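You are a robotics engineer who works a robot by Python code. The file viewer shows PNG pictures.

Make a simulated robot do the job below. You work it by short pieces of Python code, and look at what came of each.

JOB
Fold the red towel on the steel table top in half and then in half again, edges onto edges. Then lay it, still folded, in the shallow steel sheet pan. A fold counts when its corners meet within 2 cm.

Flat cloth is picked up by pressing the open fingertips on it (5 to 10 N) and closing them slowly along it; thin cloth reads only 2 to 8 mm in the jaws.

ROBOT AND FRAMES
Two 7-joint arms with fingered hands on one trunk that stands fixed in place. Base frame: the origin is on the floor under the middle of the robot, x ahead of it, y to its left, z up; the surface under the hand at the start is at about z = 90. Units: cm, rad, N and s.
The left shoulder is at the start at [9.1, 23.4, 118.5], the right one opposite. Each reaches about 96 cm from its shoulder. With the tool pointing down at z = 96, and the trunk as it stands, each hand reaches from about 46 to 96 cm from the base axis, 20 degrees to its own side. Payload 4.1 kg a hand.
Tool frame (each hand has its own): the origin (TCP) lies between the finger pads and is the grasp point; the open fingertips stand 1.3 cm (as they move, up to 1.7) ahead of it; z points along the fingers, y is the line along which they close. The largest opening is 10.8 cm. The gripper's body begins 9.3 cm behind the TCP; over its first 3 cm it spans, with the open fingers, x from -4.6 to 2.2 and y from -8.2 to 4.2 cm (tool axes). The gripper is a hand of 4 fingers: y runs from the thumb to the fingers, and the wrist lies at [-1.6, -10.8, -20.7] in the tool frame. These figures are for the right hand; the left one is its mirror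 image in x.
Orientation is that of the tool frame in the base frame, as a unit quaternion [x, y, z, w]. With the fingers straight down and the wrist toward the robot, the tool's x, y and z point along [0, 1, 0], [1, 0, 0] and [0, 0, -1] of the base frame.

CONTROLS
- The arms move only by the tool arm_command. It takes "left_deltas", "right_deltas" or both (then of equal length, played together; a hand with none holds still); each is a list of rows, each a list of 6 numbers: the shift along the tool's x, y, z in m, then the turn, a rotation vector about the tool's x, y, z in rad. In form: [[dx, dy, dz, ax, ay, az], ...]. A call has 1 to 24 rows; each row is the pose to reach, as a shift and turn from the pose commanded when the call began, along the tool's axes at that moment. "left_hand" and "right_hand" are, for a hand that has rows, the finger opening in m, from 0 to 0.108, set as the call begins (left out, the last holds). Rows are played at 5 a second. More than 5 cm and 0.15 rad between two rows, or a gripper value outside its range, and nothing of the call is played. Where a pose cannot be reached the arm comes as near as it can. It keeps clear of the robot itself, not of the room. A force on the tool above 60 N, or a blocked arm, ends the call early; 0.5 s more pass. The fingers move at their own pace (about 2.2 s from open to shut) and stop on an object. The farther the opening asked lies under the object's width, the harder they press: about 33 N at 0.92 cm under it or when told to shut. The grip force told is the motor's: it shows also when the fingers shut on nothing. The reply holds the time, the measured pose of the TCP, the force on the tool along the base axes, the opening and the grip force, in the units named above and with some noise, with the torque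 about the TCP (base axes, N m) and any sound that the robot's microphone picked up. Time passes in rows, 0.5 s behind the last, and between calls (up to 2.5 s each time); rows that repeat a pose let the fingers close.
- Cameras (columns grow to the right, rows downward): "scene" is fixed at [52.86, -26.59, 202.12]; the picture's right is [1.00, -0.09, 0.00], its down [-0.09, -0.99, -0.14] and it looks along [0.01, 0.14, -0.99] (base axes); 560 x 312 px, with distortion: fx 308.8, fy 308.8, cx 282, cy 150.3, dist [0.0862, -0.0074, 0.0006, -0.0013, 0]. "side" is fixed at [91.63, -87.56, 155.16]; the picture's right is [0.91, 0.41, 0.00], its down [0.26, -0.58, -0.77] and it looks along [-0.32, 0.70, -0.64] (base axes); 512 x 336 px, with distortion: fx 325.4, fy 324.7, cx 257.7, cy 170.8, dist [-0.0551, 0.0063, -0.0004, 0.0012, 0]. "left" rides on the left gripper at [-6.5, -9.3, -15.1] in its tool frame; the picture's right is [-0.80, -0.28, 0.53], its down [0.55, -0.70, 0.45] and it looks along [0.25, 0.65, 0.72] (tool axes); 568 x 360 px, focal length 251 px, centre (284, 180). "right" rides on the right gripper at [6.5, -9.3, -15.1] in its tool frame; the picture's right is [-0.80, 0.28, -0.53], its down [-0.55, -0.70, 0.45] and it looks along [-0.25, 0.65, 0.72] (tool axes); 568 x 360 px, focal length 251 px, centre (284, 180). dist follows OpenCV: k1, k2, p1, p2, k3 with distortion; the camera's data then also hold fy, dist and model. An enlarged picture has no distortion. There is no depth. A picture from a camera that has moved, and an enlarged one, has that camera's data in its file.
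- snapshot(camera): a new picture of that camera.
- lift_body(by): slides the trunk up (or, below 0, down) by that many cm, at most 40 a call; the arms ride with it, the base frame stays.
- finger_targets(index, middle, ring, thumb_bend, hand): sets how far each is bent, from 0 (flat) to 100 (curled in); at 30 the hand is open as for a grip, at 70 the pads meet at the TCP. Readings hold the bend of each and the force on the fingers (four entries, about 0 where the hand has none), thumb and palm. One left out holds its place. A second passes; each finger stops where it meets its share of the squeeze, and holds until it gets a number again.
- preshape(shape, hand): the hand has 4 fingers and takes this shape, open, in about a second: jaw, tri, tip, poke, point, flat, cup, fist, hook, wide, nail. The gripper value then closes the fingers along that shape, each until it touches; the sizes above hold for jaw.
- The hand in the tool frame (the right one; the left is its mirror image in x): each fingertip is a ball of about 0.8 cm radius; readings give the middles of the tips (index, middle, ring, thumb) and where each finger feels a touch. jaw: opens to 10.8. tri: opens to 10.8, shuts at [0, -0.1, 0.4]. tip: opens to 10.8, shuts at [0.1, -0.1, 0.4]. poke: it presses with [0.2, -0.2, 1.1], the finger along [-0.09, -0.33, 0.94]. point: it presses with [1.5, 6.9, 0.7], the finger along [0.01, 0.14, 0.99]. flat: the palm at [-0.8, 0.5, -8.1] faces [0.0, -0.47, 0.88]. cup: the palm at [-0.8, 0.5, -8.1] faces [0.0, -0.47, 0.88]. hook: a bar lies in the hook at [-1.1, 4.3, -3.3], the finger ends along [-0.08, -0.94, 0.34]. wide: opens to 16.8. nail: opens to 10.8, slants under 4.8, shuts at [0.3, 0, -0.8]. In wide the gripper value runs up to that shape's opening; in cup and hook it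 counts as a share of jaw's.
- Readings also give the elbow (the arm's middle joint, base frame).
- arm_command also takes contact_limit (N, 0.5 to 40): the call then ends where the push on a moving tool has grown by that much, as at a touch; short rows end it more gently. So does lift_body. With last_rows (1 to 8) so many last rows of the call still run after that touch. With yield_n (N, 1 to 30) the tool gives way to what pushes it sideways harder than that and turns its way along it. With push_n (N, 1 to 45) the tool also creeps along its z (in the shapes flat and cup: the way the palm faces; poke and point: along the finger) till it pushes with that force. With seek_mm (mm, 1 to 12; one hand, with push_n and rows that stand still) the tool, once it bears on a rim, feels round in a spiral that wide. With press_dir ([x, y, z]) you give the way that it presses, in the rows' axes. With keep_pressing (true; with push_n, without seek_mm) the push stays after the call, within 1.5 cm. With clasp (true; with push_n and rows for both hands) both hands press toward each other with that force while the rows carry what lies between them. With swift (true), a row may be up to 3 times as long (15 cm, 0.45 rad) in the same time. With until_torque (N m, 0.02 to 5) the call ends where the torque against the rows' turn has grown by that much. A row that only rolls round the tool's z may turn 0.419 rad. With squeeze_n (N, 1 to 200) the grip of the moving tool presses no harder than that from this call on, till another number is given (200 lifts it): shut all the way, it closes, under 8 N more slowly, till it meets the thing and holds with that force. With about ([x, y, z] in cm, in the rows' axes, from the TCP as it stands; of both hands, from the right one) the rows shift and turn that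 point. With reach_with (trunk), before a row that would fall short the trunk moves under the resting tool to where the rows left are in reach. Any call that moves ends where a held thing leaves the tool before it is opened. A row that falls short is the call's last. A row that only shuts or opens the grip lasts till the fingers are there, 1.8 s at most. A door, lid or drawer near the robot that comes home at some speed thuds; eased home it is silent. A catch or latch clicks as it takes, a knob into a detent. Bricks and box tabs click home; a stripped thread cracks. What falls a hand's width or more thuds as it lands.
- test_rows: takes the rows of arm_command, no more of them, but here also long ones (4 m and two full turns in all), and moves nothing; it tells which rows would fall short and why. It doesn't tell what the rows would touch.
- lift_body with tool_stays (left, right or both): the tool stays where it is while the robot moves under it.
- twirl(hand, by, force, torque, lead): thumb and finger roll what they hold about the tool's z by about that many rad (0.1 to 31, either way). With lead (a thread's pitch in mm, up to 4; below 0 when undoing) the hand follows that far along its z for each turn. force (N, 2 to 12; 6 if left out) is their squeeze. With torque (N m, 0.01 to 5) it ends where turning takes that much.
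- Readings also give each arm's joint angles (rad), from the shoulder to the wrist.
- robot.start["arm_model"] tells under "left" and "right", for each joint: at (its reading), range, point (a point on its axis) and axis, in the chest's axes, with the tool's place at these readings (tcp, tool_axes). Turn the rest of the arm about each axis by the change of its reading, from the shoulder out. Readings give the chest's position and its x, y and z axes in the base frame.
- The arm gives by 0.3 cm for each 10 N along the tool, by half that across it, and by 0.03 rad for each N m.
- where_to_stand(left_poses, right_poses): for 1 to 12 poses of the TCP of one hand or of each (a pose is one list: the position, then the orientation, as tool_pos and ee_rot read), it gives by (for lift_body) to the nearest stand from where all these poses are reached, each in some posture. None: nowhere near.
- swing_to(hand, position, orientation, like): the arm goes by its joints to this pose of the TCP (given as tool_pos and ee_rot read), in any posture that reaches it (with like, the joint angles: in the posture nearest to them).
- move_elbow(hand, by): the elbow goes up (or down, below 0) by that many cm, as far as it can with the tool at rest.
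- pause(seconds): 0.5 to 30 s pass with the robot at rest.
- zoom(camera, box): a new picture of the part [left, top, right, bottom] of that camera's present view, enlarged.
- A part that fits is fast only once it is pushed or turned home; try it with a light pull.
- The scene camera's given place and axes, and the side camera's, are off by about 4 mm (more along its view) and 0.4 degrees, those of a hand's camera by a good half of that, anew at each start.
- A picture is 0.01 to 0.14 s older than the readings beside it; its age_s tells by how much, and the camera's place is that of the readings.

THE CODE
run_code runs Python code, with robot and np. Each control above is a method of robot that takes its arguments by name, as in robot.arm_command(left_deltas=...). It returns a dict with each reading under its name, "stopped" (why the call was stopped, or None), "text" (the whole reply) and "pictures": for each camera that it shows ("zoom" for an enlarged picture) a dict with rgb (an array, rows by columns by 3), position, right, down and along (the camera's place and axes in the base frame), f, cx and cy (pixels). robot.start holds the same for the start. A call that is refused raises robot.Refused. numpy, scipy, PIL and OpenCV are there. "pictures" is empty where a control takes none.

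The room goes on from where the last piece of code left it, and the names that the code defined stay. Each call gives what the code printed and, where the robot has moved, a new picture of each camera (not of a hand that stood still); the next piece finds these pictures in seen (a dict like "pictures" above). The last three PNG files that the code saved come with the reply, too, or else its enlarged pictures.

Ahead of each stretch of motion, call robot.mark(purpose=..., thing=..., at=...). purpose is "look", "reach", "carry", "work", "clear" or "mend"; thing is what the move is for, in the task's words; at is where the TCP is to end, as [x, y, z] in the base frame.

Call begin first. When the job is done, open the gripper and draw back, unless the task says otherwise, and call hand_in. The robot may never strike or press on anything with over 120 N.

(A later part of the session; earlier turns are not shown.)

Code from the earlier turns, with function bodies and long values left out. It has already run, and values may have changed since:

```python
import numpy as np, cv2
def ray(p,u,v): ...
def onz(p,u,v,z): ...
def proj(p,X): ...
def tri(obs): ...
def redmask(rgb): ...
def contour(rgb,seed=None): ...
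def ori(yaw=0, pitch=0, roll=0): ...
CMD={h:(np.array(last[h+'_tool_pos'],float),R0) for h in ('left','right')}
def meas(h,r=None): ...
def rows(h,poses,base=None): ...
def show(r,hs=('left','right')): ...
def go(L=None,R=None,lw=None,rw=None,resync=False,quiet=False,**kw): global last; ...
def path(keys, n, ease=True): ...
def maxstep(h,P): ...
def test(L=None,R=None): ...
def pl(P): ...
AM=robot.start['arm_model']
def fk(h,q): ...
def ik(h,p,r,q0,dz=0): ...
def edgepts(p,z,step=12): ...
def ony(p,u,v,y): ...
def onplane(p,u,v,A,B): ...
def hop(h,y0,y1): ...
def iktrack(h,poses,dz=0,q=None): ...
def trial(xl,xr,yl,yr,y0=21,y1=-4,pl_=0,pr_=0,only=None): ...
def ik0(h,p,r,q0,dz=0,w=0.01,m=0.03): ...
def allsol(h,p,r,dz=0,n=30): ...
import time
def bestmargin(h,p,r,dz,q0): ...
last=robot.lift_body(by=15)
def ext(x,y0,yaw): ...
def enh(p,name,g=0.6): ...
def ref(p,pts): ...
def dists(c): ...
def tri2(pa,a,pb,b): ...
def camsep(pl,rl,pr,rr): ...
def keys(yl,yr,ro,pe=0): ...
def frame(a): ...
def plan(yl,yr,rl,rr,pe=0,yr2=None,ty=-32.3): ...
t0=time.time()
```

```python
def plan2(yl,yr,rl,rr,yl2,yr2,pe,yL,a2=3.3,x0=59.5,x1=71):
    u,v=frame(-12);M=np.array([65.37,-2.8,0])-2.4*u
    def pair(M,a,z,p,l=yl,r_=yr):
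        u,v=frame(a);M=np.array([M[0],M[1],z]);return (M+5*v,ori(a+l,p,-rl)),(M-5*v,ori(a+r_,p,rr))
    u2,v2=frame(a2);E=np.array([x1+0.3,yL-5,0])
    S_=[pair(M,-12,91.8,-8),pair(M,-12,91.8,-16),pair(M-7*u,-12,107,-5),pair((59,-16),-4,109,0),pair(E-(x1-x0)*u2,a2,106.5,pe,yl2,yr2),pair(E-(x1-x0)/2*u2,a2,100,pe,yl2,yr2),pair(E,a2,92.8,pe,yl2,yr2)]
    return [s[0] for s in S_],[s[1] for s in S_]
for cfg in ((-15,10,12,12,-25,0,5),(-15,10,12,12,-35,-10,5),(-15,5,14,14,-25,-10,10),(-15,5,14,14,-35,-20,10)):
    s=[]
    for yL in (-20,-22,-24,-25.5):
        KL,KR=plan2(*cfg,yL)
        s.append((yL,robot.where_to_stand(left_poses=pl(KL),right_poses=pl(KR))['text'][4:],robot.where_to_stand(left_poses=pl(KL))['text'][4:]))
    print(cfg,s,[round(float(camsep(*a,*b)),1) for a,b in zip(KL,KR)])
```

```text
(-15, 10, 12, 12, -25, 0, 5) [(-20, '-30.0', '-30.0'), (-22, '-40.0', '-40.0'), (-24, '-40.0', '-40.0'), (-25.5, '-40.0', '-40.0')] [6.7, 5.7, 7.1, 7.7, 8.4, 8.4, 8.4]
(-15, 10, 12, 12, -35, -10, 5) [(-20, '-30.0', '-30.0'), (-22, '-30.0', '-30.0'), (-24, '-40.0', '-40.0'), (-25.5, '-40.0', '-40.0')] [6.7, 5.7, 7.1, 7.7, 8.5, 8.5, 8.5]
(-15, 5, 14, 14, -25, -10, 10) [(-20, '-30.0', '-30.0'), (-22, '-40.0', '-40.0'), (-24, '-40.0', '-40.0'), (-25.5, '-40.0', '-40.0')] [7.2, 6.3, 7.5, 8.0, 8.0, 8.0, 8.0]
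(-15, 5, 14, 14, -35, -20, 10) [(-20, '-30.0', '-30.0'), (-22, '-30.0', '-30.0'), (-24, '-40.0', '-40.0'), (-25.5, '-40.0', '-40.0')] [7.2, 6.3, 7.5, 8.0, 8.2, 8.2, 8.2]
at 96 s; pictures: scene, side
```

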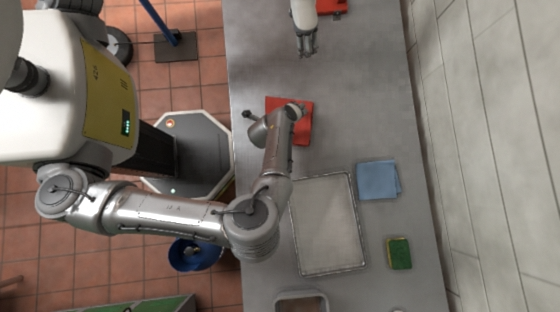

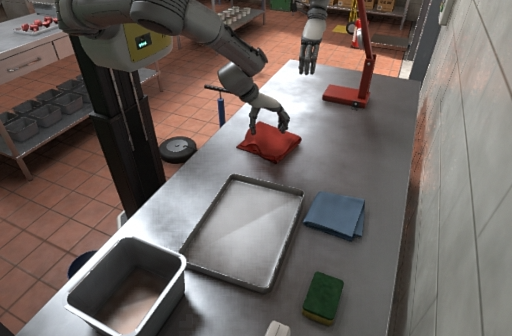

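```python
KL,KR=plan2(-15,10,12,12,-28,-4,5,-25.5)
qs0={'left':np.array([1.3,0.7,-1.0,1.6,-2.0,1.2,-2.2]),'right':np.array([1.4,0.9,-1.0,1.8,-2.0,1.2,-2.0])}
for dz in (15,-15,-23):
    print('dz',dz)
    for h,K in (('left',KL),('right',KR)):
        q=qs0[h].copy()
        for p,r in ([(K[0][0]+[0,0,6],K[0][1])]+(K if dz<0 else [])):
            q,e,el=ik0(h,p,r,q,dz,w=0.05,m=0.05);print(' ',h,p,q,round(e,2),el)
```

```text
dz 15
  left [64.06  2.59 97.8 ] [ 1.09  0.69 -1.08  1.44 -1.94  1.   -2.61] 0.0 [ 42.01  39.5  121.44]
  right [61.98 -7.19 97.8 ] [ 1.12  0.81 -1.17  1.69 -2.21  1.14 -1.84] 0.0 [ 40.97 -43.05 124.31]
dz -15
  left [64.06  2.59 97.8 ] [ 1.46  0.76 -0.86  1.42 -1.66  1.44 -2.59] 0.0 [ 44.51  38.22 106.56]
  left [64.06  2.59 91.8 ] [ 1.37  0.76 -0.89  1.47 -1.72  1.36 -2.58] 0.0 [ 44.23  39.14 103.17]
  left [64.06  2.59 91.8 ] [ 1.42  0.71 -0.91  1.34 -1.66  1.47 -2.62] 0.0 [ 45.22  36.72 104.02]
  left [ 57.21   4.05 107.  ] [ 1.56  0.87 -0.76  1.59 -1.57  1.55 -2.46] 0.0 [ 42.6   40.75 111.39]
  left [ 59.35 -11.01 109.  ] [ 1.76  0.57 -0.87  1.39 -1.78  1.51 -2.2 ] 0.0 [ 45.64  27.92 115.39]
  left [ 59.53 -26.17 106.5 ] [ 1.87  0.27 -0.99  1.12 -1.85  1.3  -2.22] 0.0 [ 45.02  15.79 116.05]
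  left [ 65.27 -25.84 100.  ] [ 1.77  0.24 -1.03  1.01 -1.89  1.18 -2.33] 0.0 [ 46.09  15.5  111.68]
  left [ 71.01 -25.51  92.8 ] [ 1.67  0.16 -1.05  0.82 -1.91  1.04 -2.49] 0.0 [ 46.38  13.98 107.07]
  right [61.98 -7.19 97.8 ] [ 1.54  0.93 -0.98  1.65 -1.76  1.49 -1.98] 0.0 [ 41.76 -42.56 110.64]
  right [61.98 -7.19 91.8 ] [ 1.45  0.92 -1.02  1.71 -1.84  1.42 -1.93] 0.0 [ 41.83 -43.27 107.57]
  right [61.98 -7.19 91.8 ] [ 1.45  0.88 -1.01  1.59 -1.73  1.48 -2.01] 0.0 [ 42.57 -42.09 107.18]
  right [ 55.14  -5.74 107.  ] [ 1.7   0.96 -0.91  1.76 -1.66  1.64 -1.85] 0.0 [ 40.41 -41.98 116.36]
  right [ 58.65 -20.99 109.  ] [ 1.5   1.28 -0.77  1.7  -1.56  1.48 -2.37] 0.0 [ 32.37 -52.44 113.35]
  right [ 60.11 -36.15 106.5 ] [ 1.2   1.56 -0.66  1.66 -1.5   1.28 -2.61] 0.0 [ 22.47 -58.56 111.41]
  right [ 65.85 -35.82 100.  ] [ 1.15  1.44 -0.72  1.57 -1.6   1.17 -2.64] 0.0 [ 26.2  -57.53 108.21]
  right [ 71.59 -35.49  92.8 ] [ 1.1   1.3  -0.78  1.43 -1.69  1.06 -2.69] 0.0 [ 30.03 -55.69 104.4 ]
dz -23
  left [64.06  2.59 97.8 ] [ 1.59  0.75 -0.81  1.3  -1.61  1.55 -2.63] 0.0 [ 44.65  36.33 102.99]
  left [64.06  2.59 91.8 ] [ 1.49  0.76 -0.83  1.39 -1.66  1.47 -2.6 ] 0.0 [44.63 37.74 99.43]
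  left [64.06  2.59 91.8 ] [ 1.54  0.7  -0.86  1.25 -1.61  1.58 -2.65] 0.0 [ 45.45  35.22 100.39]
  left [ 57.21   4.05 107.  ] [ 1.7   0.84 -0.73  1.42 -1.53  1.66 -2.51] 0.0 [ 42.52  38.29 107.89]
  left [ 59.35 -11.01 109.  ] [ 1.89  0.55 -0.84  1.21 -1.72  1.58 -2.3 ] 0.0 [ 44.13  25.84 112.07]
  left [ 59.53 -26.17 106.5 ] [ 2.02  0.27 -0.98  0.94 -1.72  1.34 -2.34] 0.0 [ 42.67  14.17 113.02]
  left [ 65.27 -25.84 100.  ] [ 1.91  0.24 -1.02  0.86 -1.76  1.23 -2.43] 0.0 [ 44.38  13.99 108.74]
  left [ 71.01 -25.51  92.8 ] [ 1.81  0.17 -1.04  0.71 -1.79  1.11 -2.57] 0.0 [ 45.31  12.7  104.12]
  right [61.98 -7.19 97.8 ] [ 1.66  0.92 -0.94  1.53 -1.69  1.59 -2.05] 0.0 [ 41.59 -41.03 106.59]
  right [61.98 -7.19 91.8 ] [ 1.56  0.93 -0.96  1.63 -1.74  1.52 -1.99] 0.0 [ 41.77 -42.22 103.51]
  right [61.98 -7.19 91.8 ] [ 1.57  0.88 -0.96  1.5  -1.65  1.59 -2.06] 0.0 [ 42.58 -40.88 103.22]
  right [ 55.14  -5.74 107.  ] [ 1.83  0.94 -0.88  1.59 -1.6   1.74 -1.94] 0.0 [ 39.77 -40.01 112.3 ]
  right [ 58.65 -20.99 109.  ] [ 1.65  1.22 -0.76  1.52 -1.53  1.63 -2.43] 0.0 [ 33.71 -49.9  108.87]
  right [ 60.11 -36.15 106.5 ] [ 1.43  1.51 -0.7   1.5  -1.49  1.46 -2.65] 0.0 [ 24.92 -56.79 106.19]
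  right [ 65.85 -35.82 100.  ] [ 1.34  1.42 -0.75  1.45 -1.56  1.32 -2.68] 0.0 [ 27.74 -56.09 103.44]
  right [ 71.59 -35.49  92.8 ] [ 1.26  1.31 -0.8   1.36 -1.63  1.19 -2.73] 0.0 [ 30.98 -54.7  100.1 ]
at 96 s; pictures: none, as the robot has not moved
```

```python
TO=np.array([[0.9,3.3,0.4],[-0.95,3.3,0.4],[-2.75,3.3,0.0],[-0.3,-3.3,0.27]])
TM=np.array([[0.9,2.2,0.4],[-0.95,2.25,0.38],[-2.75,2.2,0.0],[-0.1,-2.1,0.22]])
TC=np.array([[0.9,1.1,0.4],[-0.95,1.2,0.35],[-2.75,0.7,0.1],[0.1,-0.85,0.1]])
u,v=frame(-12.3);E0=np.array([63.75,-10.15,90])
def tips(h,p,r,T):
    T=T*([-1,1,1] if h=='left' else [1,1,1]);X=np.array(p)+r.apply(T)-E0
    return np.c_[X@u,X@v,X[:,2]-0.8]
for h,s,vv,yw in (('right',1,2.9,10),('left',-1,12.7,-15)):
    for ro in (10,):
        for T,pt,z in ((TO,-6,91.9),(TM,-9,91.85),(TC,-15,91.8)):
            p=E0-2.15*u+vv*v;p[2]=z
            print(h,pt,p,'\n',tips(h,p,ori(-12.3+yw,pt,s*ro),T).T)
pR=E0-2.15*u+2.9*v;pL=E0-2.15*u+12.7*v
print([camsep(pL,ori(-27.3,pt,-10),pR,ori(-2.3,pt,10)) for pt in (-6,-15)])
```

```text
right -6 [62.27 -6.86 91.9 ] 
 [[ 0.89  1.17  1.5  -5.37]
 [ 4.41  2.61  0.79  2.08]
 [ 0.52  0.2   0.28  1.13]]
right -9 [62.27 -6.86 91.85] 
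 [[-0.21  0.11  0.39 -4.22]
 [ 4.21  2.41  0.6   2.47]
 [ 0.47  0.17  0.23  1.15]]
right -15 [62.27 -6.86 91.8 ] 
 [[-1.33 -0.99 -1.16 -3.  ]
 [ 4.02  2.22  0.34  2.87]
 [ 0.49  0.2   0.26  1.14]]
left -6 [64.35  2.72 91.9 ] 
 [[ 0.75  1.19  1.67 -5.29]
 [10.93 12.7  14.48 13.8 ]
 [ 0.52  0.2   0.28  1.13]]
left -9 [64.35  2.72 91.85] 
 [[-0.33  0.14  0.58 -4.17]
 [11.22 12.99 14.77 13.3 ]
 [ 0.47  0.17  0.23  1.15]]
left -15 [64.35  2.72 91.8 ] 
 [[-1.43 -0.93 -0.94 -2.99]
 [11.52 13.28 15.16 12.81]
 [ 0.49  0.2   0.26  1.14]]
[np.float64(5.7073233917731345), np.float64(4.527813959538107)]
at 96 s; pictures: none, as the robot has not moved
```

```python
print(CMD)
r=robot.snapshot(camera='scene')
print(r['text'][:1500])
z=robot.zoom(camera='scene',box=[240,40,380,180])
z2=robot.zoom(camera='side',box=[150,80,350,230])
```

```text
{'left': (array([ 62.,  20., 112.]), Rotation.from_matrix(array([[ 0.98,  0.17,  0.  ],
                            [ 0.17, -0.98, -0.  ],
                            [-0.  ,  0.  , -1.  ]]))), 'right': (array([56.5 , -1.05, 96.5 ]), Rotation.from_matrix(array([[-0.63,  0.78,  0.  ],
                            [ 0.78,  0.63,  0.  ],
                            [ 0.  ,  0.  , -1.  ]])))}
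taken
at 96 s; pictures: 425_zoom.png, 426_zoom.png
```

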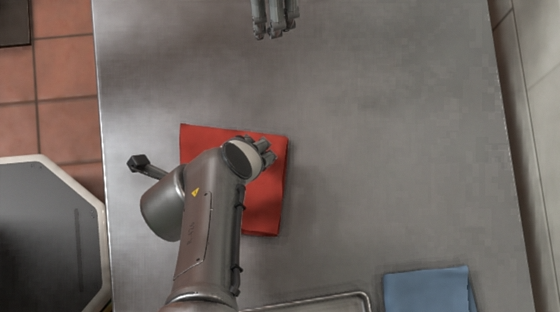

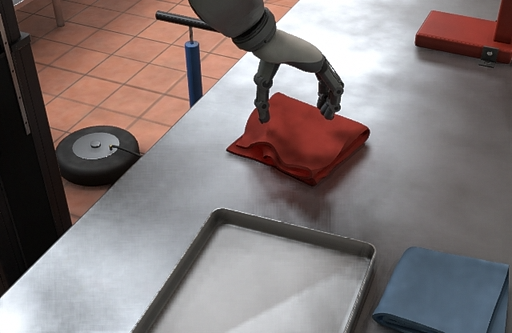

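```python
zs=robot.zoom(camera='side',box=[232,128,302,174])['pictures']['zoom'];enh(zs,'a.png')
zr=robot.snapshot(camera='right')['pictures']['right'];enh(zr,'b.png')
zl=robot.snapshot(camera='left')['pictures']['left'];enh(zl,'c.png')
print(last.keys())
show(last)
```

```text
dict_keys(['stopped', 'text', 'time_s', 'left_tool_pos', 'left_ee_rot', 'left_force', 'left_ft_torque', 'left_gripper_width', 'left_gripper_force', 'left_shape', 'left_bend', 'left_finger forces', 'left_fingertips', 'left_joint angles', 'left_elbow', 'right_tool_pos', 'right_ee_rot', 'right_force', 'right_ft_torque', 'right_gripper_width', 'right_gripper_force', 'right_shape', 'right_bend', 'right_finger forces', 'right_fingertips', 'right_joint angles', 'right_elbow', "right joints allow a turn about the tool's z of", 'trunk travel left (down, up)', 'chest position', 'chest axes', 'pictures'])
t 96.2 stopped None
left [61.98, 20.1, 111.96] [0.996, 0.089, 0.002, 0.0] F [-0.1, 0.3, 0.8] w 9.14 gf 0.1 ff [0.0, 0.0, 0.0, 0.1, 0.0, 0.0] elb [37.67, 35.16, 156.76]
   tips [[-0.92, 5.27, 0.49], [1.06, 5.34, 0.43], [2.81, 5.25, 0.03], [0.54, -5.31, 0.3]] q [2.189, 0.836, -2.567, 1.618, -2.85, -0.66, -1.682]
right [56.46, -1.07, 96.38] [0.429, 0.903, -0.001, 0.0] F [0.3, -0.2, -0.4] w 7.93 gf 0.0 ff [0.0, 0.1, 0.1, 0.1, 0.1, 0.0] elb [45.42, -32.83, 141.08]
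   tips [[0.94, 4.78, 0.4], [-0.93, 4.86, 0.41], [-2.79, 4.82, 0.0], [-0.45, -4.67, 0.3]] q [1.71, 0.668, -1.96, 1.826, -2.309, 0.56, -1.785]
at 96 s; pictures: a.png, b.png, c.png
```

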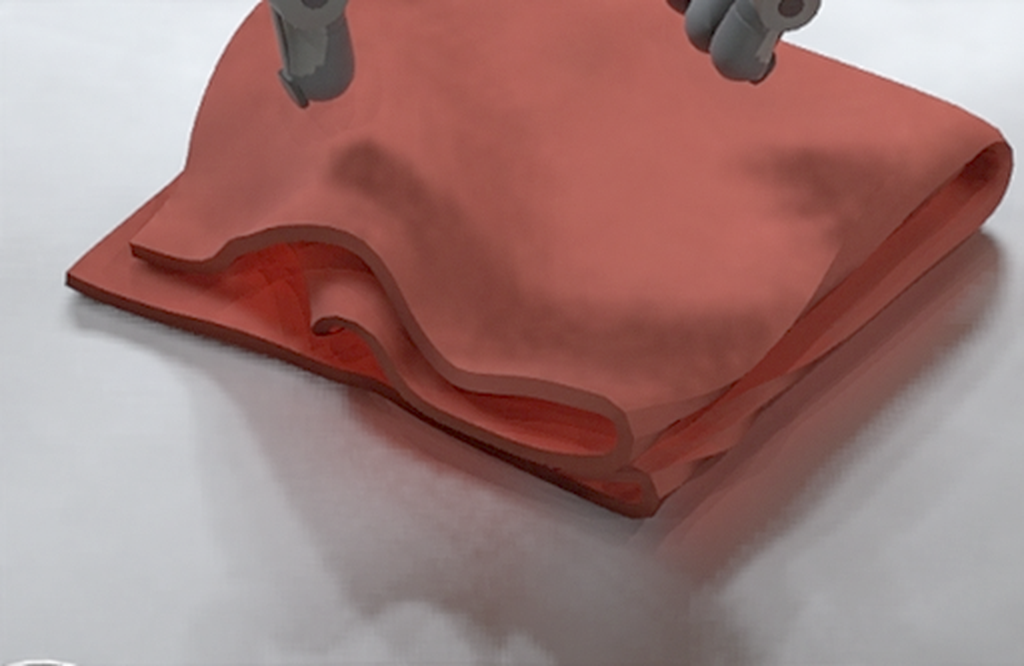

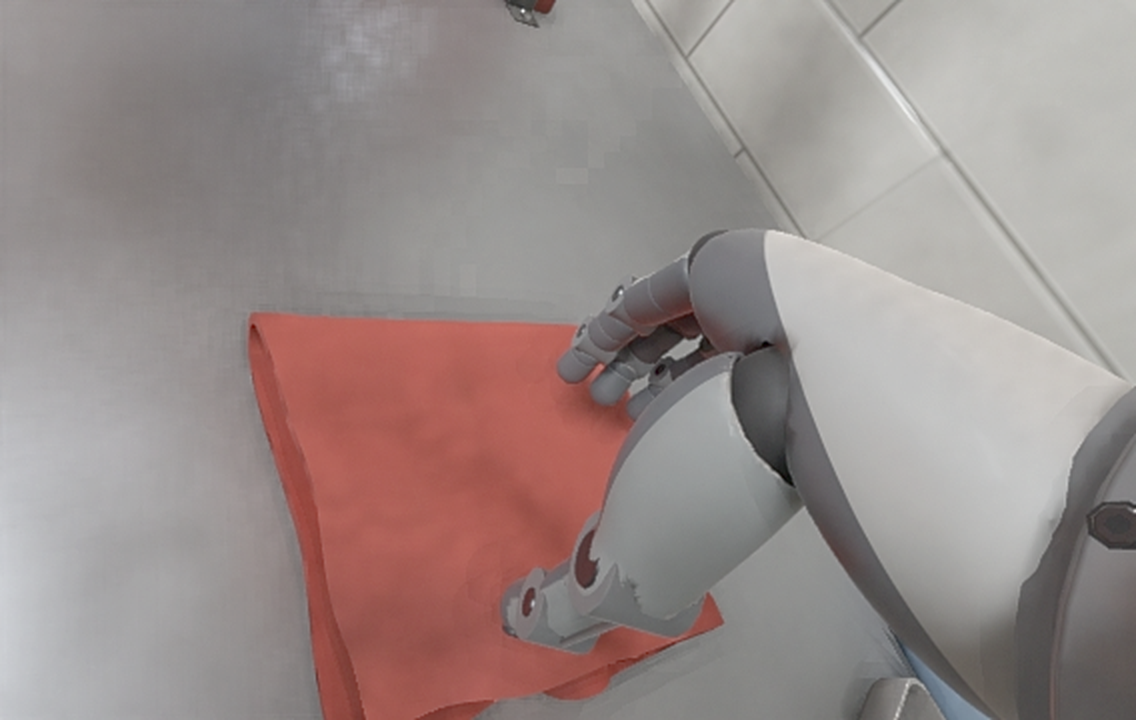

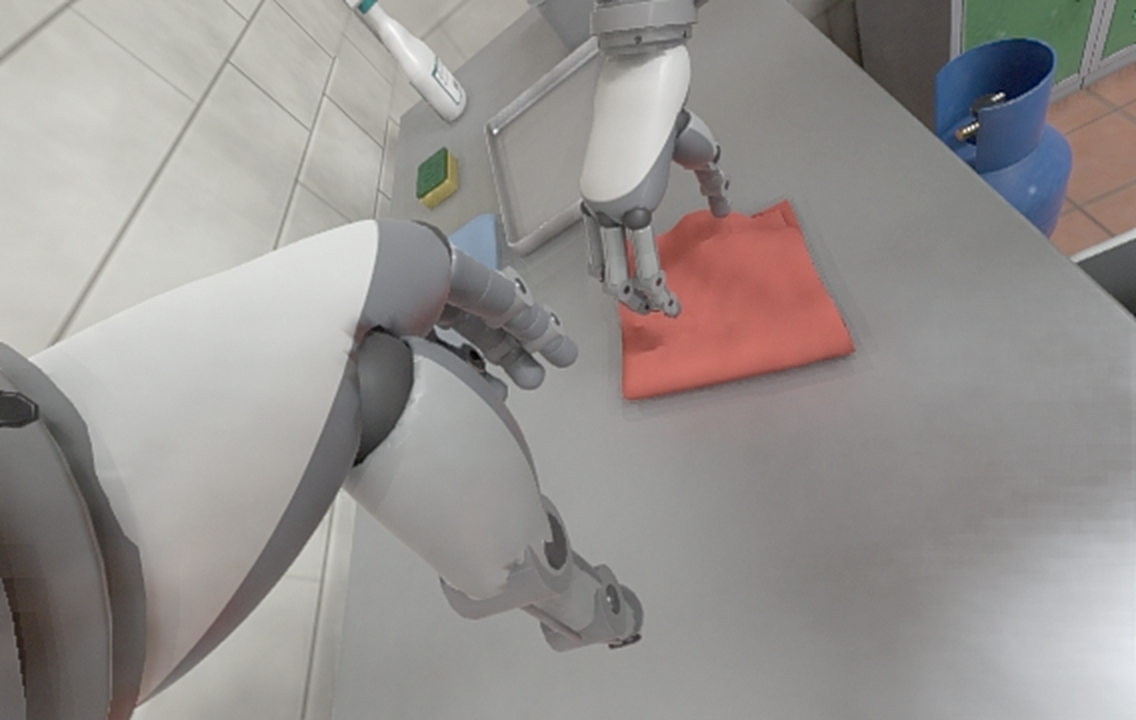

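```python
pR=np.array([62.27,-6.86,98]);pL=np.array([64.35,2.72,98])
for roll in (10,12):
    for pit in (-6,-15):
        print(roll,pit,camsep(pL,ori(-27.3,pit,-roll),pR,ori(-2.3,pit,roll)))
PR=path([CMD['right'],(np.array([59,-4,98.3]),ori(20,-3,5)),(pR,ori(-2.3,-6,10))],8)
print(maxstep('right',PR))
t=robot.test_rows(right_deltas=rows('right',PR));print(t['text'])
print(AM['left']['range'],AM['right']['range'])
for dz in (15,5,-5,-15,-25):
    for h,p,y,rl,q0 in (('left',pL,-27.3,-10,[1.09,0.69,-1.08,1.44,-1.94,1.0,-2.61]),('right',pR,-2.3,10,last['right_joint angles'])):
        for pit in (-6,-15):
            pp=p.copy();pp[2]=91.8
            q,m,e=bestmargin(h,pp,ori(y,pit,rl),dz,np.array(q0))
            print(dz,h,pit,np.round(q,2),round(m,2),np.round(e,0))
```

```text
10 -6 5.710796610056356
10 -15 4.531453903368699
12 -6 6.7973570513644495
12 -15 5.6084746217180745
(np.float64(1.3836189434818642), 0.13183048763539035)
every row is in reach
right fingertips at the last pose, as now bent (base frame): [[67.1, -6.2, 97.3], [67.0, -8.1, 97.0], [66.9, -9.8, 97.1], [57.6, -7.2, 98.1]]
[[-1.15192, 2.96706], [-0.40143, 2.56563], [-2.56563, 2.56563], [0.03491, 2.51327], [-2.86234, 2.86234], [-2.00713, 2.00713], [-3.00197, 3.00197]] [[-1.15192, 2.96706], [-0.40143, 2.56563], [-2.56563, 2.56563], [0.03491, 2.51327], [-2.86234, 2.86234], [-2.00713, 2.00713], [-3.00197, 3.00197]]
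15 left -6 [ 1.52  0.64 -1.96  1.36 -1.61  0.37 -2.4 ] 0.61 [ 46.  34. 134.]
15 left -15 [ 1.34  0.63 -1.63  1.24 -1.57  0.73 -2.65] 0.35 [ 45.  35. 128.]
15 right -6 [ 1.54  0.69 -1.91  1.61 -2.2   0.73 -1.36] 0.66 [ 46. -35. 135.]
15 right -15 [ 1.37  0.73 -1.65  1.49 -1.95  0.85 -1.79] 0.91 [ 45. -38. 130.]
5 left -6 [ 1.59  0.77 -1.79  1.49 -1.57  0.57 -2.45] 0.55 [ 45.  37. 128.]
5 left -15 [ 1.41  0.72 -1.49  1.36 -1.57  0.91 -2.61] 0.39 [ 45.  37. 122.]
5 right -6 [ 1.63  0.82 -1.77  1.72 -2.02  0.85 -1.54] 0.8 [ 44. -38. 130.]
5 right -15 [ 1.53  0.82 -1.64  1.59 -1.79  0.93 -1.82] 0.92 [ 44. -39. 127.]
-5 left -6 [ 1.57  0.85 -1.5   1.53 -1.57  0.85 -2.51] 0.49 [ 43.  40. 119.]
-5 left -15 [ 1.46  0.76 -1.28  1.39 -1.57  1.14 -2.61] 0.39 [ 45.  38. 115.]
-5 right -6 [ 1.82  0.9  -1.8   1.75 -1.79  0.87 -1.67] 0.77 [ 42. -39. 127.]
-5 right -15 [ 1.72  0.9  -1.67  1.62 -1.6   0.98 -1.9 ] 0.89 [ 42. -40. 124.]
-15 left -6 [ 1.55  0.86 -1.2   1.5  -1.57  1.14 -2.56] 0.44 [ 43.  40. 110.]
-15 left -15 [ 1.51  0.76 -1.08  1.35 -1.57  1.37 -2.63] 0.37 [ 45.  37. 107.]
-15 right -6 [ 1.97  0.97 -1.77  1.71 -1.57  0.96 -1.84] 0.8 [ 39. -40. 122.]
-15 right -15 [ 1.86  0.95 -1.65  1.59 -1.42  1.09 -2.  ] 0.91 [ 40. -40. 119.]
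-25 left -6 [ 1.6   0.82 -0.98  1.39 -1.57  1.38 -2.61] 0.39 [ 44.  38. 101.]
-25 left -15 [ 1.6   0.72 -0.92  1.23 -1.57  1.57 -2.67] 0.33 [ 45.  35. 101.]
-25 right -6 [ 2.06  1.01 -1.67  1.61 -1.41  1.12 -1.99] 0.89 [ 37. -40. 115.]
-25 right -15 [ 2.06  0.96 -1.73  1.48 -1.22  1.17 -2.14] 0.83 [ 37. -39. 115.]
at 96 s; pictures: scene, side
```

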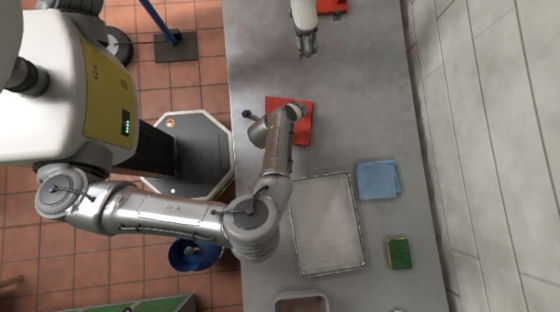

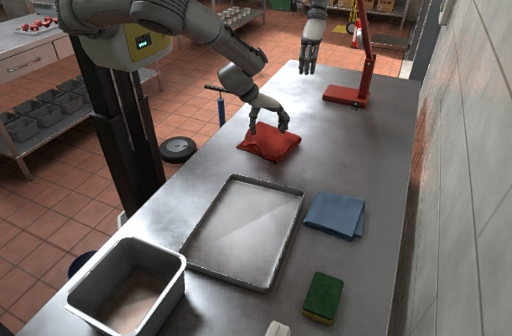

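```python
robot.mark(purpose='mend',thing='red towel: take its far edge with both hands to let the rolled-under corners fall out',at=[62.3,-6.9,98])
PR=path([CMD['right'],(np.array([59,-4,98.3]),ori(20,-3,5)),(pR,ori(-2.3,-6,11))],8)
r=go(R=PR,rw=5.0)
robot.mark(purpose='mend',thing='red towel: left hand to the far edge',at=[64.8,6,100.5])
try:
    r=robot.swing_to(hand='left',position=[64.8,6,100.5],orientation=list(map(float,ori(-27.3,-6,-11).as_quat())),like=[1.2,0.66,-1.3,1.42,-1.85,0.85,-2.55])
    last=r;show(r);CMD['left']=(np.array([64.8,6,100.5]),ori(-27.3,-6,-11))
except robot.Refused as e: print('refused',e)
```

```text
t 98.9 stopped None
right [62.29, -6.95, 97.97] [0.72, 0.686, 0.032, -0.103] F [-0.5, 0.9, -0.4] w 4.98 gf 0.0 ff [0.1, 0.0, 0.0, 0.0, 0.0, 0.0] elb [44.66, -36.72, 140.42]
   tips [[0.92, 3.21, 0.37], [-1.04, 3.15, 0.51], [-2.65, 3.28, -0.06], [-0.34, -3.36, 0.25]] q [1.658, 0.771, -1.894, 1.712, -2.094, 0.757, -1.41]
t 101.5 stopped None
left [64.69, 5.97, 100.51] [0.846, 0.522, -0.11, 0.006] F [-0.3, -0.5, -0.3] w 9.14 gf 0.1 ff [0.1, 0.1, 0.1, 0.0, 0.0, 0.0] elb [41.7, 42.87, 127.61]
   tips [[-0.92, 5.27, 0.49], [1.06, 5.34, 0.43], [2.81, 5.25, 0.03], [0.54, -5.31, 0.3]] q [1.216, 0.829, -1.264, 1.51, -1.81, 0.866, -2.581]
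right [62.3, -6.96, 97.96] [0.72, 0.686, 0.032, -0.103] F [-0.9, -0.7, -0.4] w 4.98 gf 0.1 ff [0.0, 0.1, 0.0, 0.1, 0.1, 0.0] elb [44.48, -36.23, 140.26]
   tips [[0.92, 3.21, 0.37], [-1.04, 3.15, 0.51], [-2.65, 3.28, -0.06], [-0.34, -3.36, 0.25]] q [1.655, 0.77, -1.894, 1.71, -2.1, 0.757, -1.407]
at 101 s; pictures: scene, right, left, side
```

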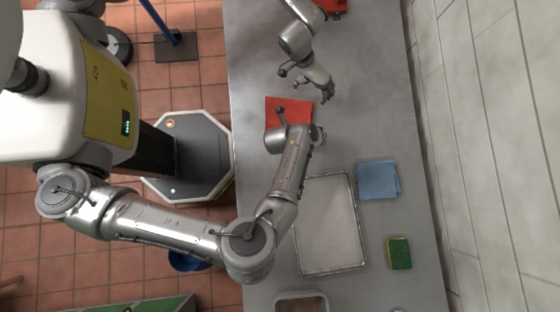

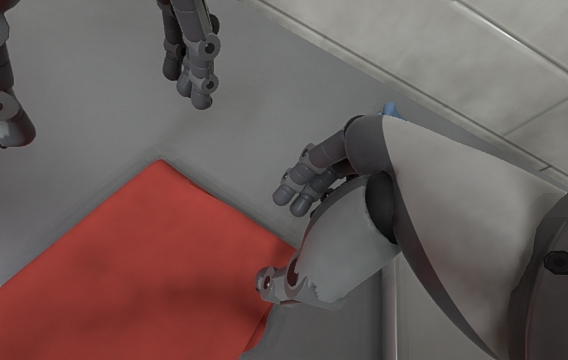

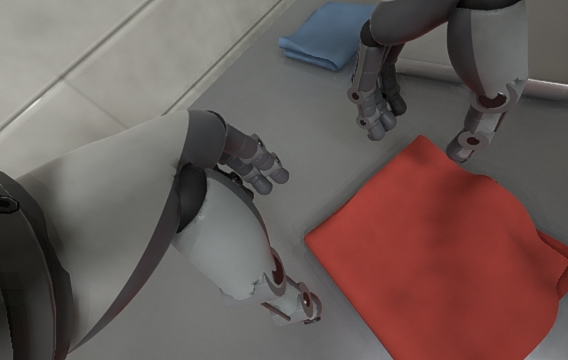

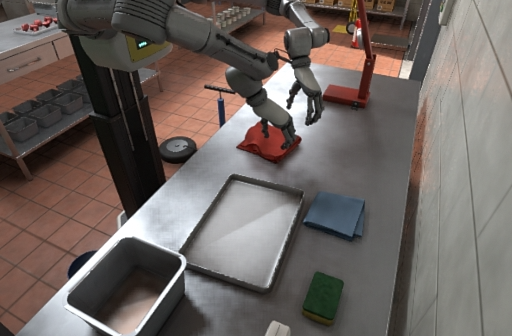

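```python
pr=seen['right'];pll=seen['left']
zr=robot.zoom(camera='right',box=[130,140,330,290])['pictures']['zoom'];enh(zr,'a.png')
zl=robot.zoom(camera='left',box=[280,115,480,265])['pictures']['zoom'];enh(zl,'b.png')
print(zr['rgb'].shape)
print('folded corner',tri([(pr,161,160),(pll,305,238)]))
for z in (90.5,91.5,92.3):
    print(z,[np.round(onz(pr,u_,v_,z)[:2],2) for u_,v_ in ((161,160),(190,179),(230,205),(290,245))],[np.round(onz(pll,u_,v_,z)[:2],2) for u_,v_ in ((305,238),(340,205),(380,170),(421,136))])
E0=np.array([63.75,-10.15,0]);u,v=frame(-12.6)
TR=np.array(last['right_fingertips'])
for h,p,y,rl in (('right',pR,-2.3,11),('left',pL,-27.3,-11)):
    pp=p.copy();pp[2]=91.9
    print(h,np.round(tips(h,pp,ori(y,-6,rl),TR),2))
```

```text
(360, 568, 3)
folded corner (array([66.99,  5.28, 91.6 ]), [0.08, 0.08])
90.5 [array([67.47,  5.68]), array([66.86,  2.2 ]), array([66.03, -2.64]), array([ 64.66, -10.05])] [array([67.52,  5.2 ]), array([66.7 , -0.24]), array([65.53, -6.37]), array([ 64.17, -12.57])]
91.5 [array([66.96,  5.32]), array([66.37,  1.98]), array([65.57, -2.66]), array([64.26, -9.77])] [array([67.12,  5.25]), array([66.33,  0.01]), array([65.2 , -5.89]), array([ 63.89, -11.87])]
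92.3 [array([66.55,  5.03]), array([65.98,  1.81]), array([65.21, -2.68]), array([63.94, -9.54])] [array([66.79,  5.29]), array([66.02,  0.21]), array([64.93, -5.51]), array([ 63.66, -11.3 ])]
right [[ 0.79  4.41 90.58]
 [ 1.01  2.53 90.08]
 [ 1.47  0.89 90.31]
 [-5.43  2.   91.14]]
left [[ 0.6  10.94 90.58]
 [ 0.97 12.81 90.08]
 [ 1.55 14.4  90.31]
 [-5.41 13.82 91.14]]
at 101 s; pictures: a.png, b.png
```

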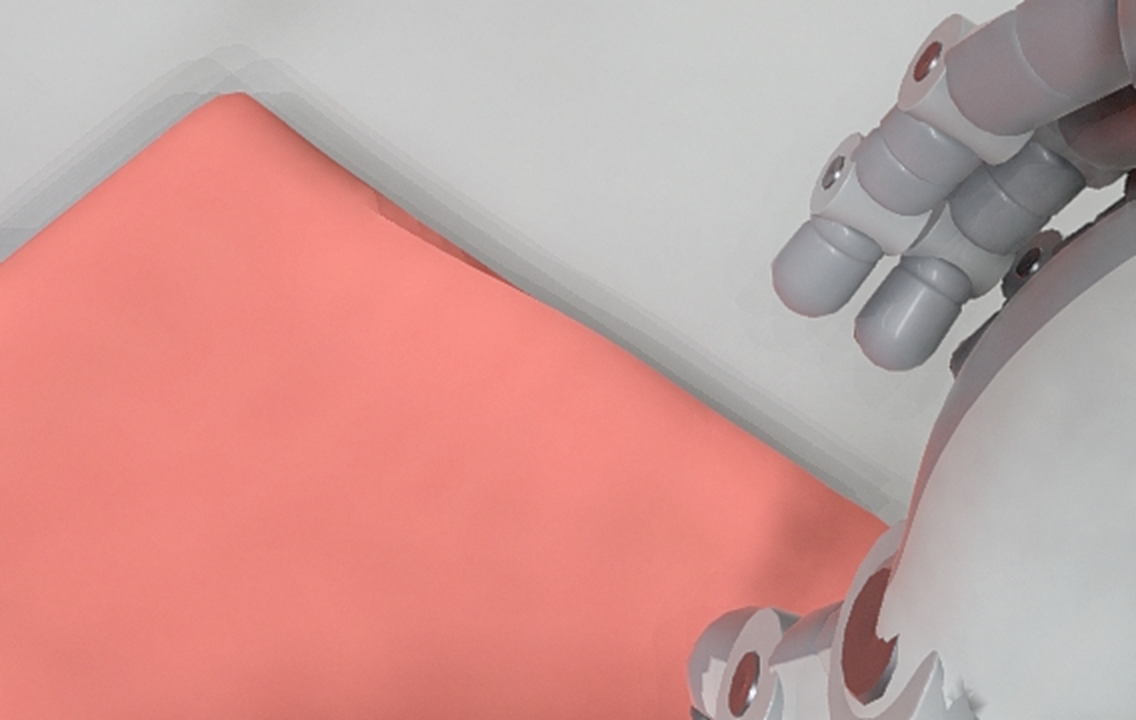

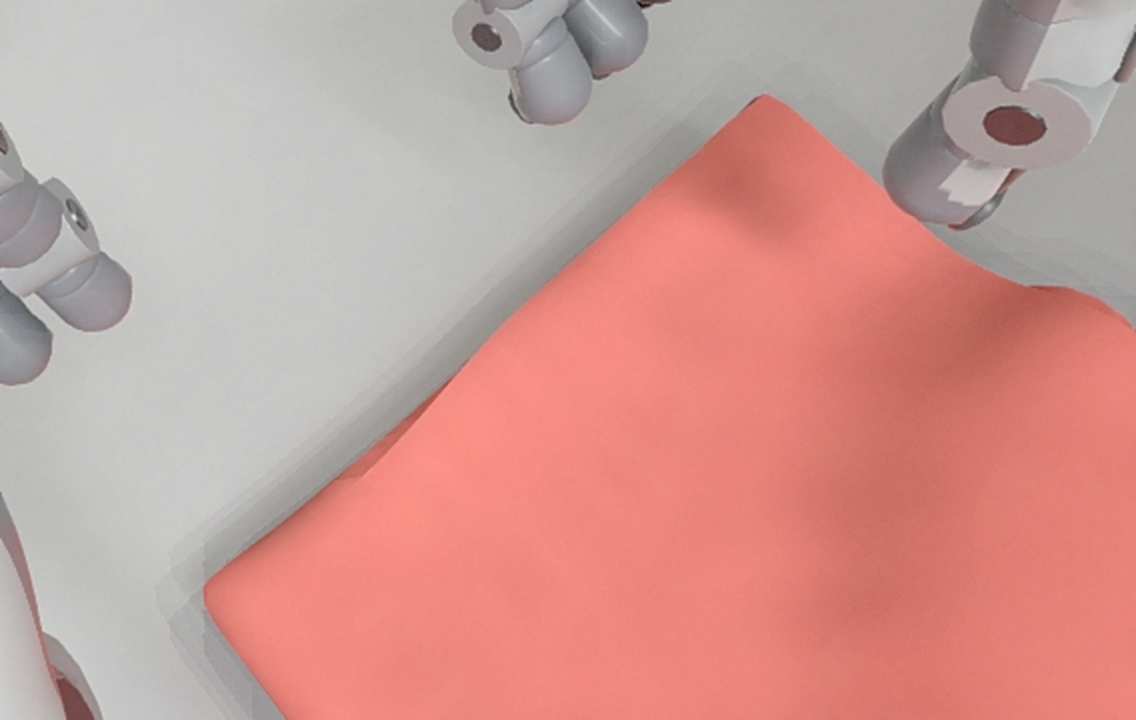

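```python
gR=np.array([62.27,-7.1,0])+0.35*u;gL=np.array([64.35,2.72,0])+0.3*u
def Z(p,z): return np.array([p[0],p[1],z],float)
oR=lambda pit,y=-2.3,rl=11: ori(y,pit,rl)
oL=lambda pit,y=-27.3,rl=-11: ori(y,pit,rl)
KL=[(Z(gL,95.5),oL(-6)),(Z(gL,91.9),oL(-6)),(Z(gL,91.85),oL(-9)),(Z(gL,91.8),oL(-15)),(Z(gL-3*u,99),oL(-10)),(Z(gL-7*u,108),oL(-5))]
KR=[(Z(gR,95.5),oR(-6)),(Z(gR,91.9),oR(-6)),(Z(gR,91.85),oR(-9)),(Z(gR,91.8),oR(-15)),(Z(gR-3*u,99),oR(-10)),(Z(gR-7*u,108),oR(-5))]
t=robot.test_rows(left_deltas=rows('left',KL),right_deltas=rows('right',KR));print(t['text'])
print([round(camsep(a[0],a[1],b[0],b[1]),1) for a,b in zip(KL,KR)])
```

```text
every row is in reach
left fingertips at the last pose, as now bent (base frame): [[62.0, 0.9, 107.2], [62.9, 2.6, 107.0], [63.7, 4.2, 107.0], [53.3, 7.1, 108.1]]
right fingertips at the last pose, as now bent (base frame): [[59.0, -4.9, 107.5], [58.9, -6.8, 107.2], [58.9, -8.5, 107.2], [52.5, -5.9, 108.0]]
[np.float64(6.5), np.float64(6.5), np.float64(6.1), np.float64(5.3), np.float64(6.0), np.float64(6.6)]
at 101 s; pictures: scene, side
```

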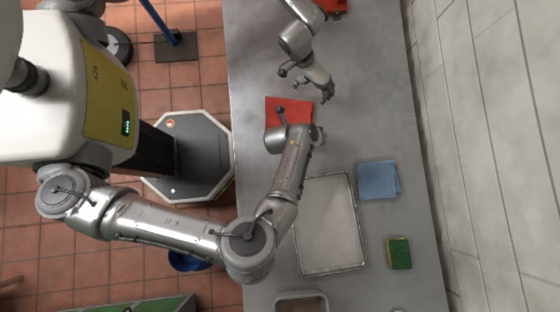

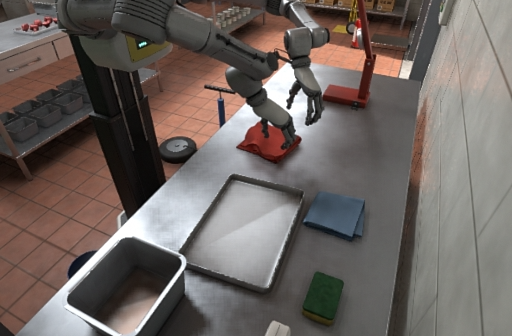

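```python
robot.mark(purpose='mend',thing='red towel: both hands down at the far edge',at=list(map(float,Z(gR,92.5))))
PL=path([CMD['left'],(Z(gL,96.5),oL(-6)),(Z(gL,92.5),oL(-6))],9)
PR=path([CMD['right'],(Z(gR,96.0),oR(-6)),(Z(gR,92.5),oR(-6))],9)
print(maxstep('left',PL),maxstep('right',PR))
r=go(L=PL,R=PR,lw=5.6,rw=5.6)
for h in ('left','right'):
    p,rr=meas(h);T=np.array(last[h+'_fingertips']);X=p+rr.apply(T)-E0;print(h,np.round(np.c_[X@u,X@v,X[:,2]-0.8],2))
zs=robot.zoom(camera='side',box=[240,110,320,170])['pictures']['zoom'];enh(zs,'a.png')
```

```text
(np.float64(1.3151408150848292), 1.1188630228279524e-16) (np.float64(0.8352379422812533), 3.737715246063124e-17)
t 103.7 stopped None
left [64.67, 2.68, 92.67] [0.846, 0.522, -0.11, 0.006] F [-0.4, 0.4, 1.0] w 5.58 gf 0.0 ff [0.0, 0.1, 0.0, 0.0, 0.0, 0.1] elb [42.73, 39.02, 123.14]
   tips [[-0.78, 3.61, 0.36], [0.97, 3.6, 0.43], [2.82, 3.74, 0.04], [0.29, -3.58, 0.34]] q [1.148, 0.695, -1.316, 1.398, -1.925, 0.777, -2.541]
right [62.67, -7.23, 92.6] [0.72, 0.686, 0.031, -0.103] F [0.7, 0.7, 0.5] w 5.48 gf 0.0 ff [0.0, 0.0, 0.1, 0.0, 0.0, 0.1] elb [45.57, -36.06, 136.05]
   tips [[0.83, 3.55, 0.33], [-0.98, 3.53, 0.44], [-2.68, 3.65, 0.03], [-0.3, -3.69, 0.3]] q [1.553, 0.717, -1.895, 1.639, -2.203, 0.73, -1.368]
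left [[ 1.34 11.01 91.29]
 [ 1.72 12.67 90.89]
 [ 2.34 14.47 90.9 ]
 [-5.33 13.84 91.86]]
right [[ 1.61  4.11 91.26]
 [ 1.86  2.37 90.81]
 [ 2.3   0.68 90.89]
 [-5.29  1.71 91.84]]
at 104 s; pictures: scene, right, left, side, a.png
```

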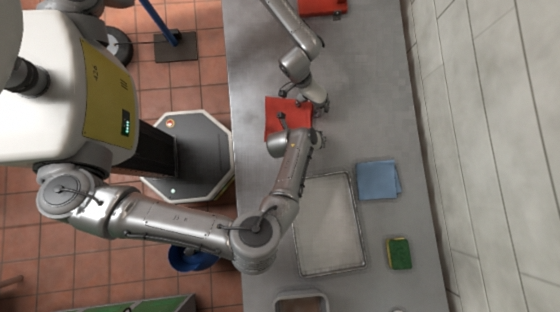

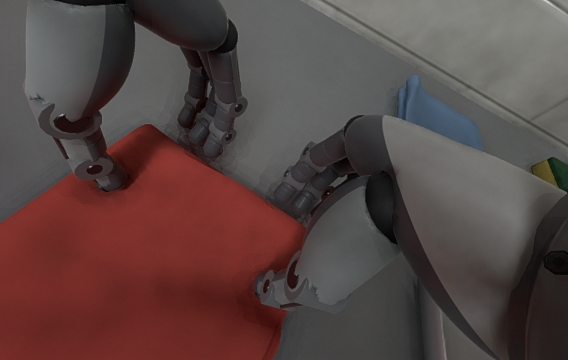

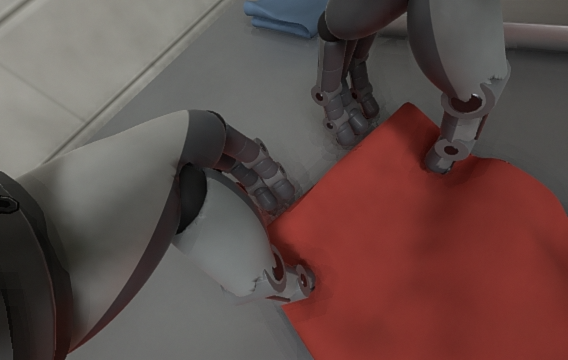

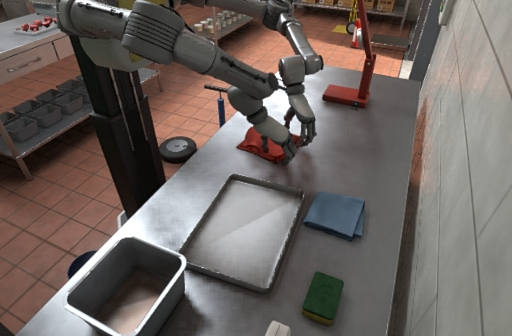

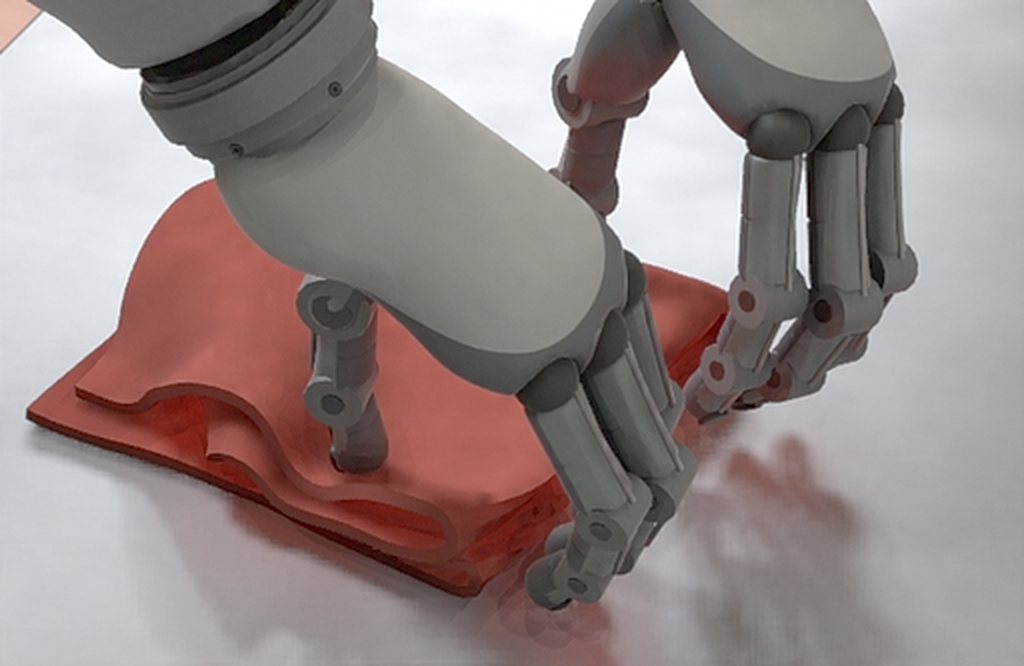

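```python
robot.mark(purpose='mend',thing='red towel: pinch its far edge with both hands',at=list(map(float,Z(gR,91.8))))
PL=[(Z(gL,z),oL(-6)) for z in (92.1,91.75)];PR=[(Z(gR,z),oR(-6)) for z in (92.1,91.8)]
r=go(L=PL,R=PR)
def tp():
    for h in ('left','right'):
        p,rr=meas(h);T=np.array(last[h+'_fingertips']);X=p+rr.apply(T)-E0;print(h,np.round(np.c_[X@u,X@v,X[:,2]-0.8],2).tolist())
tp()
fz=[abs(last[h+'_force'][2]) for h in ('left','right')]
if max(fz)<15 and not r['stopped']:
    PL=[(Z(gL,91.72),oL(p)) for p in (-7,-8,-9)];PR=[(Z(gR,91.75),oR(p)) for p in (-7,-8,-9)]
    r=go(L=PL,R=PR,lw=3.2,rw=3.2);tp()
zs=robot.zoom(camera='side',box=[240,120,315,170])['pictures']['zoom'];enh(zs,'a.png')
```

```text
t 104.4 stopped None
left [64.49, 2.61, 91.86] [0.846, 0.522, -0.11, 0.005] F [0.8, 0.4, 2.8] w 5.58 gf 0.0 ff [0.0, 0.1, 0.0, 0.1, 0.1, 0.0] elb [42.82, 38.77, 122.74]
   tips [[-0.78, 3.61, 0.36], [0.97, 3.6, 0.43], [2.82, 3.74, 0.04], [0.29, -3.58, 0.34]] q [1.14, 0.688, -1.319, 1.388, -1.927, 0.768, -2.548]
right [62.56, -7.22, 92.01] [0.72, 0.686, 0.031, -0.103] F [0.6, -0.4, 2.8] w 5.48 gf 0.0 ff [0.0, 0.0, 0.1, 0.0, 0.1, 0.1] elb [45.48, -35.76, 135.7]
   tips [[0.83, 3.55, 0.33], [-0.98, 3.53, 0.44], [-2.68, 3.65, 0.03], [-0.3, -3.69, 0.3]] q [1.541, 0.709, -1.895, 1.63, -2.21, 0.728, -1.367]
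left [[1.18, 10.9, 90.47], [1.56, 12.57, 90.07], [2.17, 14.36, 90.08], [-5.49, 13.74, 91.05]]
right [[1.5, 4.1, 90.67], [1.75, 2.36, 90.22], [2.19, 0.66, 90.3], [-5.4, 1.7, 91.25]]
t 105.5 stopped None
left [64.62, 2.77, 91.81] [0.844, 0.522, -0.123, -0.015] F [0.6, -0.3, 1.0] w 2.65 gf 14.9 ff [0.0, 0.0, 0.1, 0.1, 0.0, 0.0] elb [42.95, 38.26, 122.74]
   tips [[-0.78, 1.56, 0.24], [0.86, 1.77, 0.18], [2.66, 2.11, 0.13], [-0.23, -0.59, -0.22]] q [1.152, 0.668, -1.323, 1.346, -1.869, 0.806, -2.594]
right [62.63, -7.23, 91.89] [0.72, 0.683, 0.013, -0.122] F [-0.2, 0.2, 2.0] w 3.29 gf 17.6 ff [0.0, 0.0, 0.0, 0.0, 0.1, 0.0] elb [45.38, -35.67, 135.8]
   tips [[0.85, 2.04, 0.37], [-1.0, 2.19, 0.42], [-2.59, 2.37, -0.07], [-0.14, -2.41, 0.16]] q [1.552, 0.703, -1.915, 1.58, -2.087, 0.682, -1.464]
left [[-0.7, 11.62, 90.69], [-0.12, 13.15, 90.4], [0.61, 14.79, 90.05], [-2.54, 12.76, 91.36]]
right [[0.06, 3.85, 90.57], [0.47, 2.09, 90.15], [0.97, 0.5, 90.3], [-4.08, 2.06, 91.29]]
at 106 s; pictures: scene, right, left, side, a.png
```

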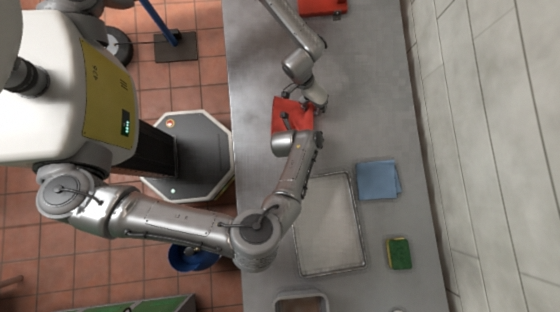

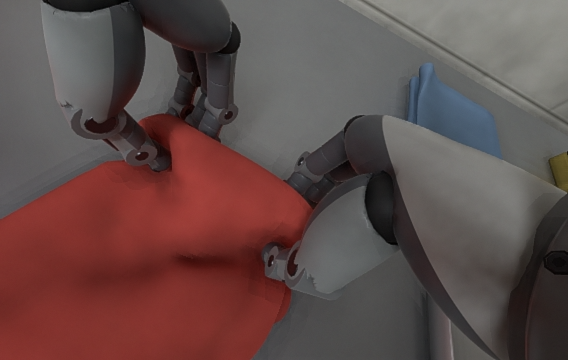

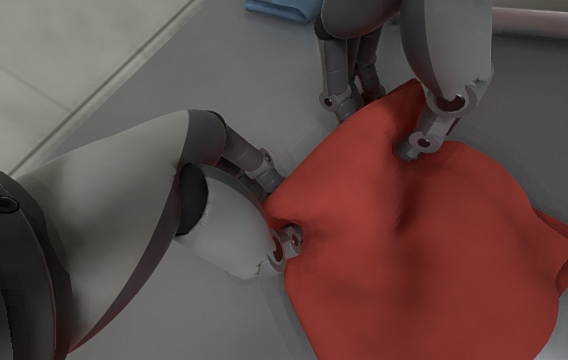

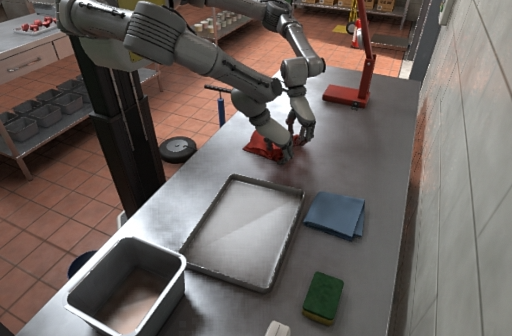

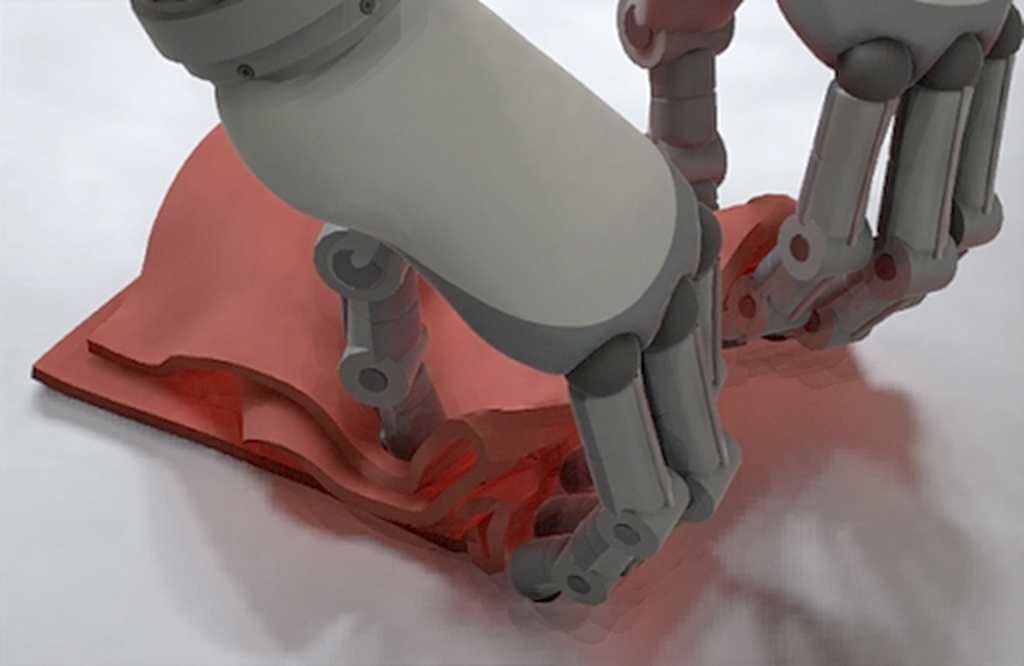

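```python
zs=robot.zoom(camera='side',box=[262,140,302,168])['pictures']['zoom'];enh(zs,'a.png')
zl=robot.zoom(camera='left',box=[310,50,470,170])['pictures']['zoom'];enh(zl,'b.png')
zr=robot.zoom(camera='right',box=[90,80,250,200])['pictures']['zoom'];enh(zr,'c.png')
print(last['left_bend'],last['right_bend'])
```

```text
[67.0, 64.0, 61.0, 63.0] [60.0, 60.0, 59.0, 57.0]
at 106 s; pictures: a.png, b.png, c.png
```

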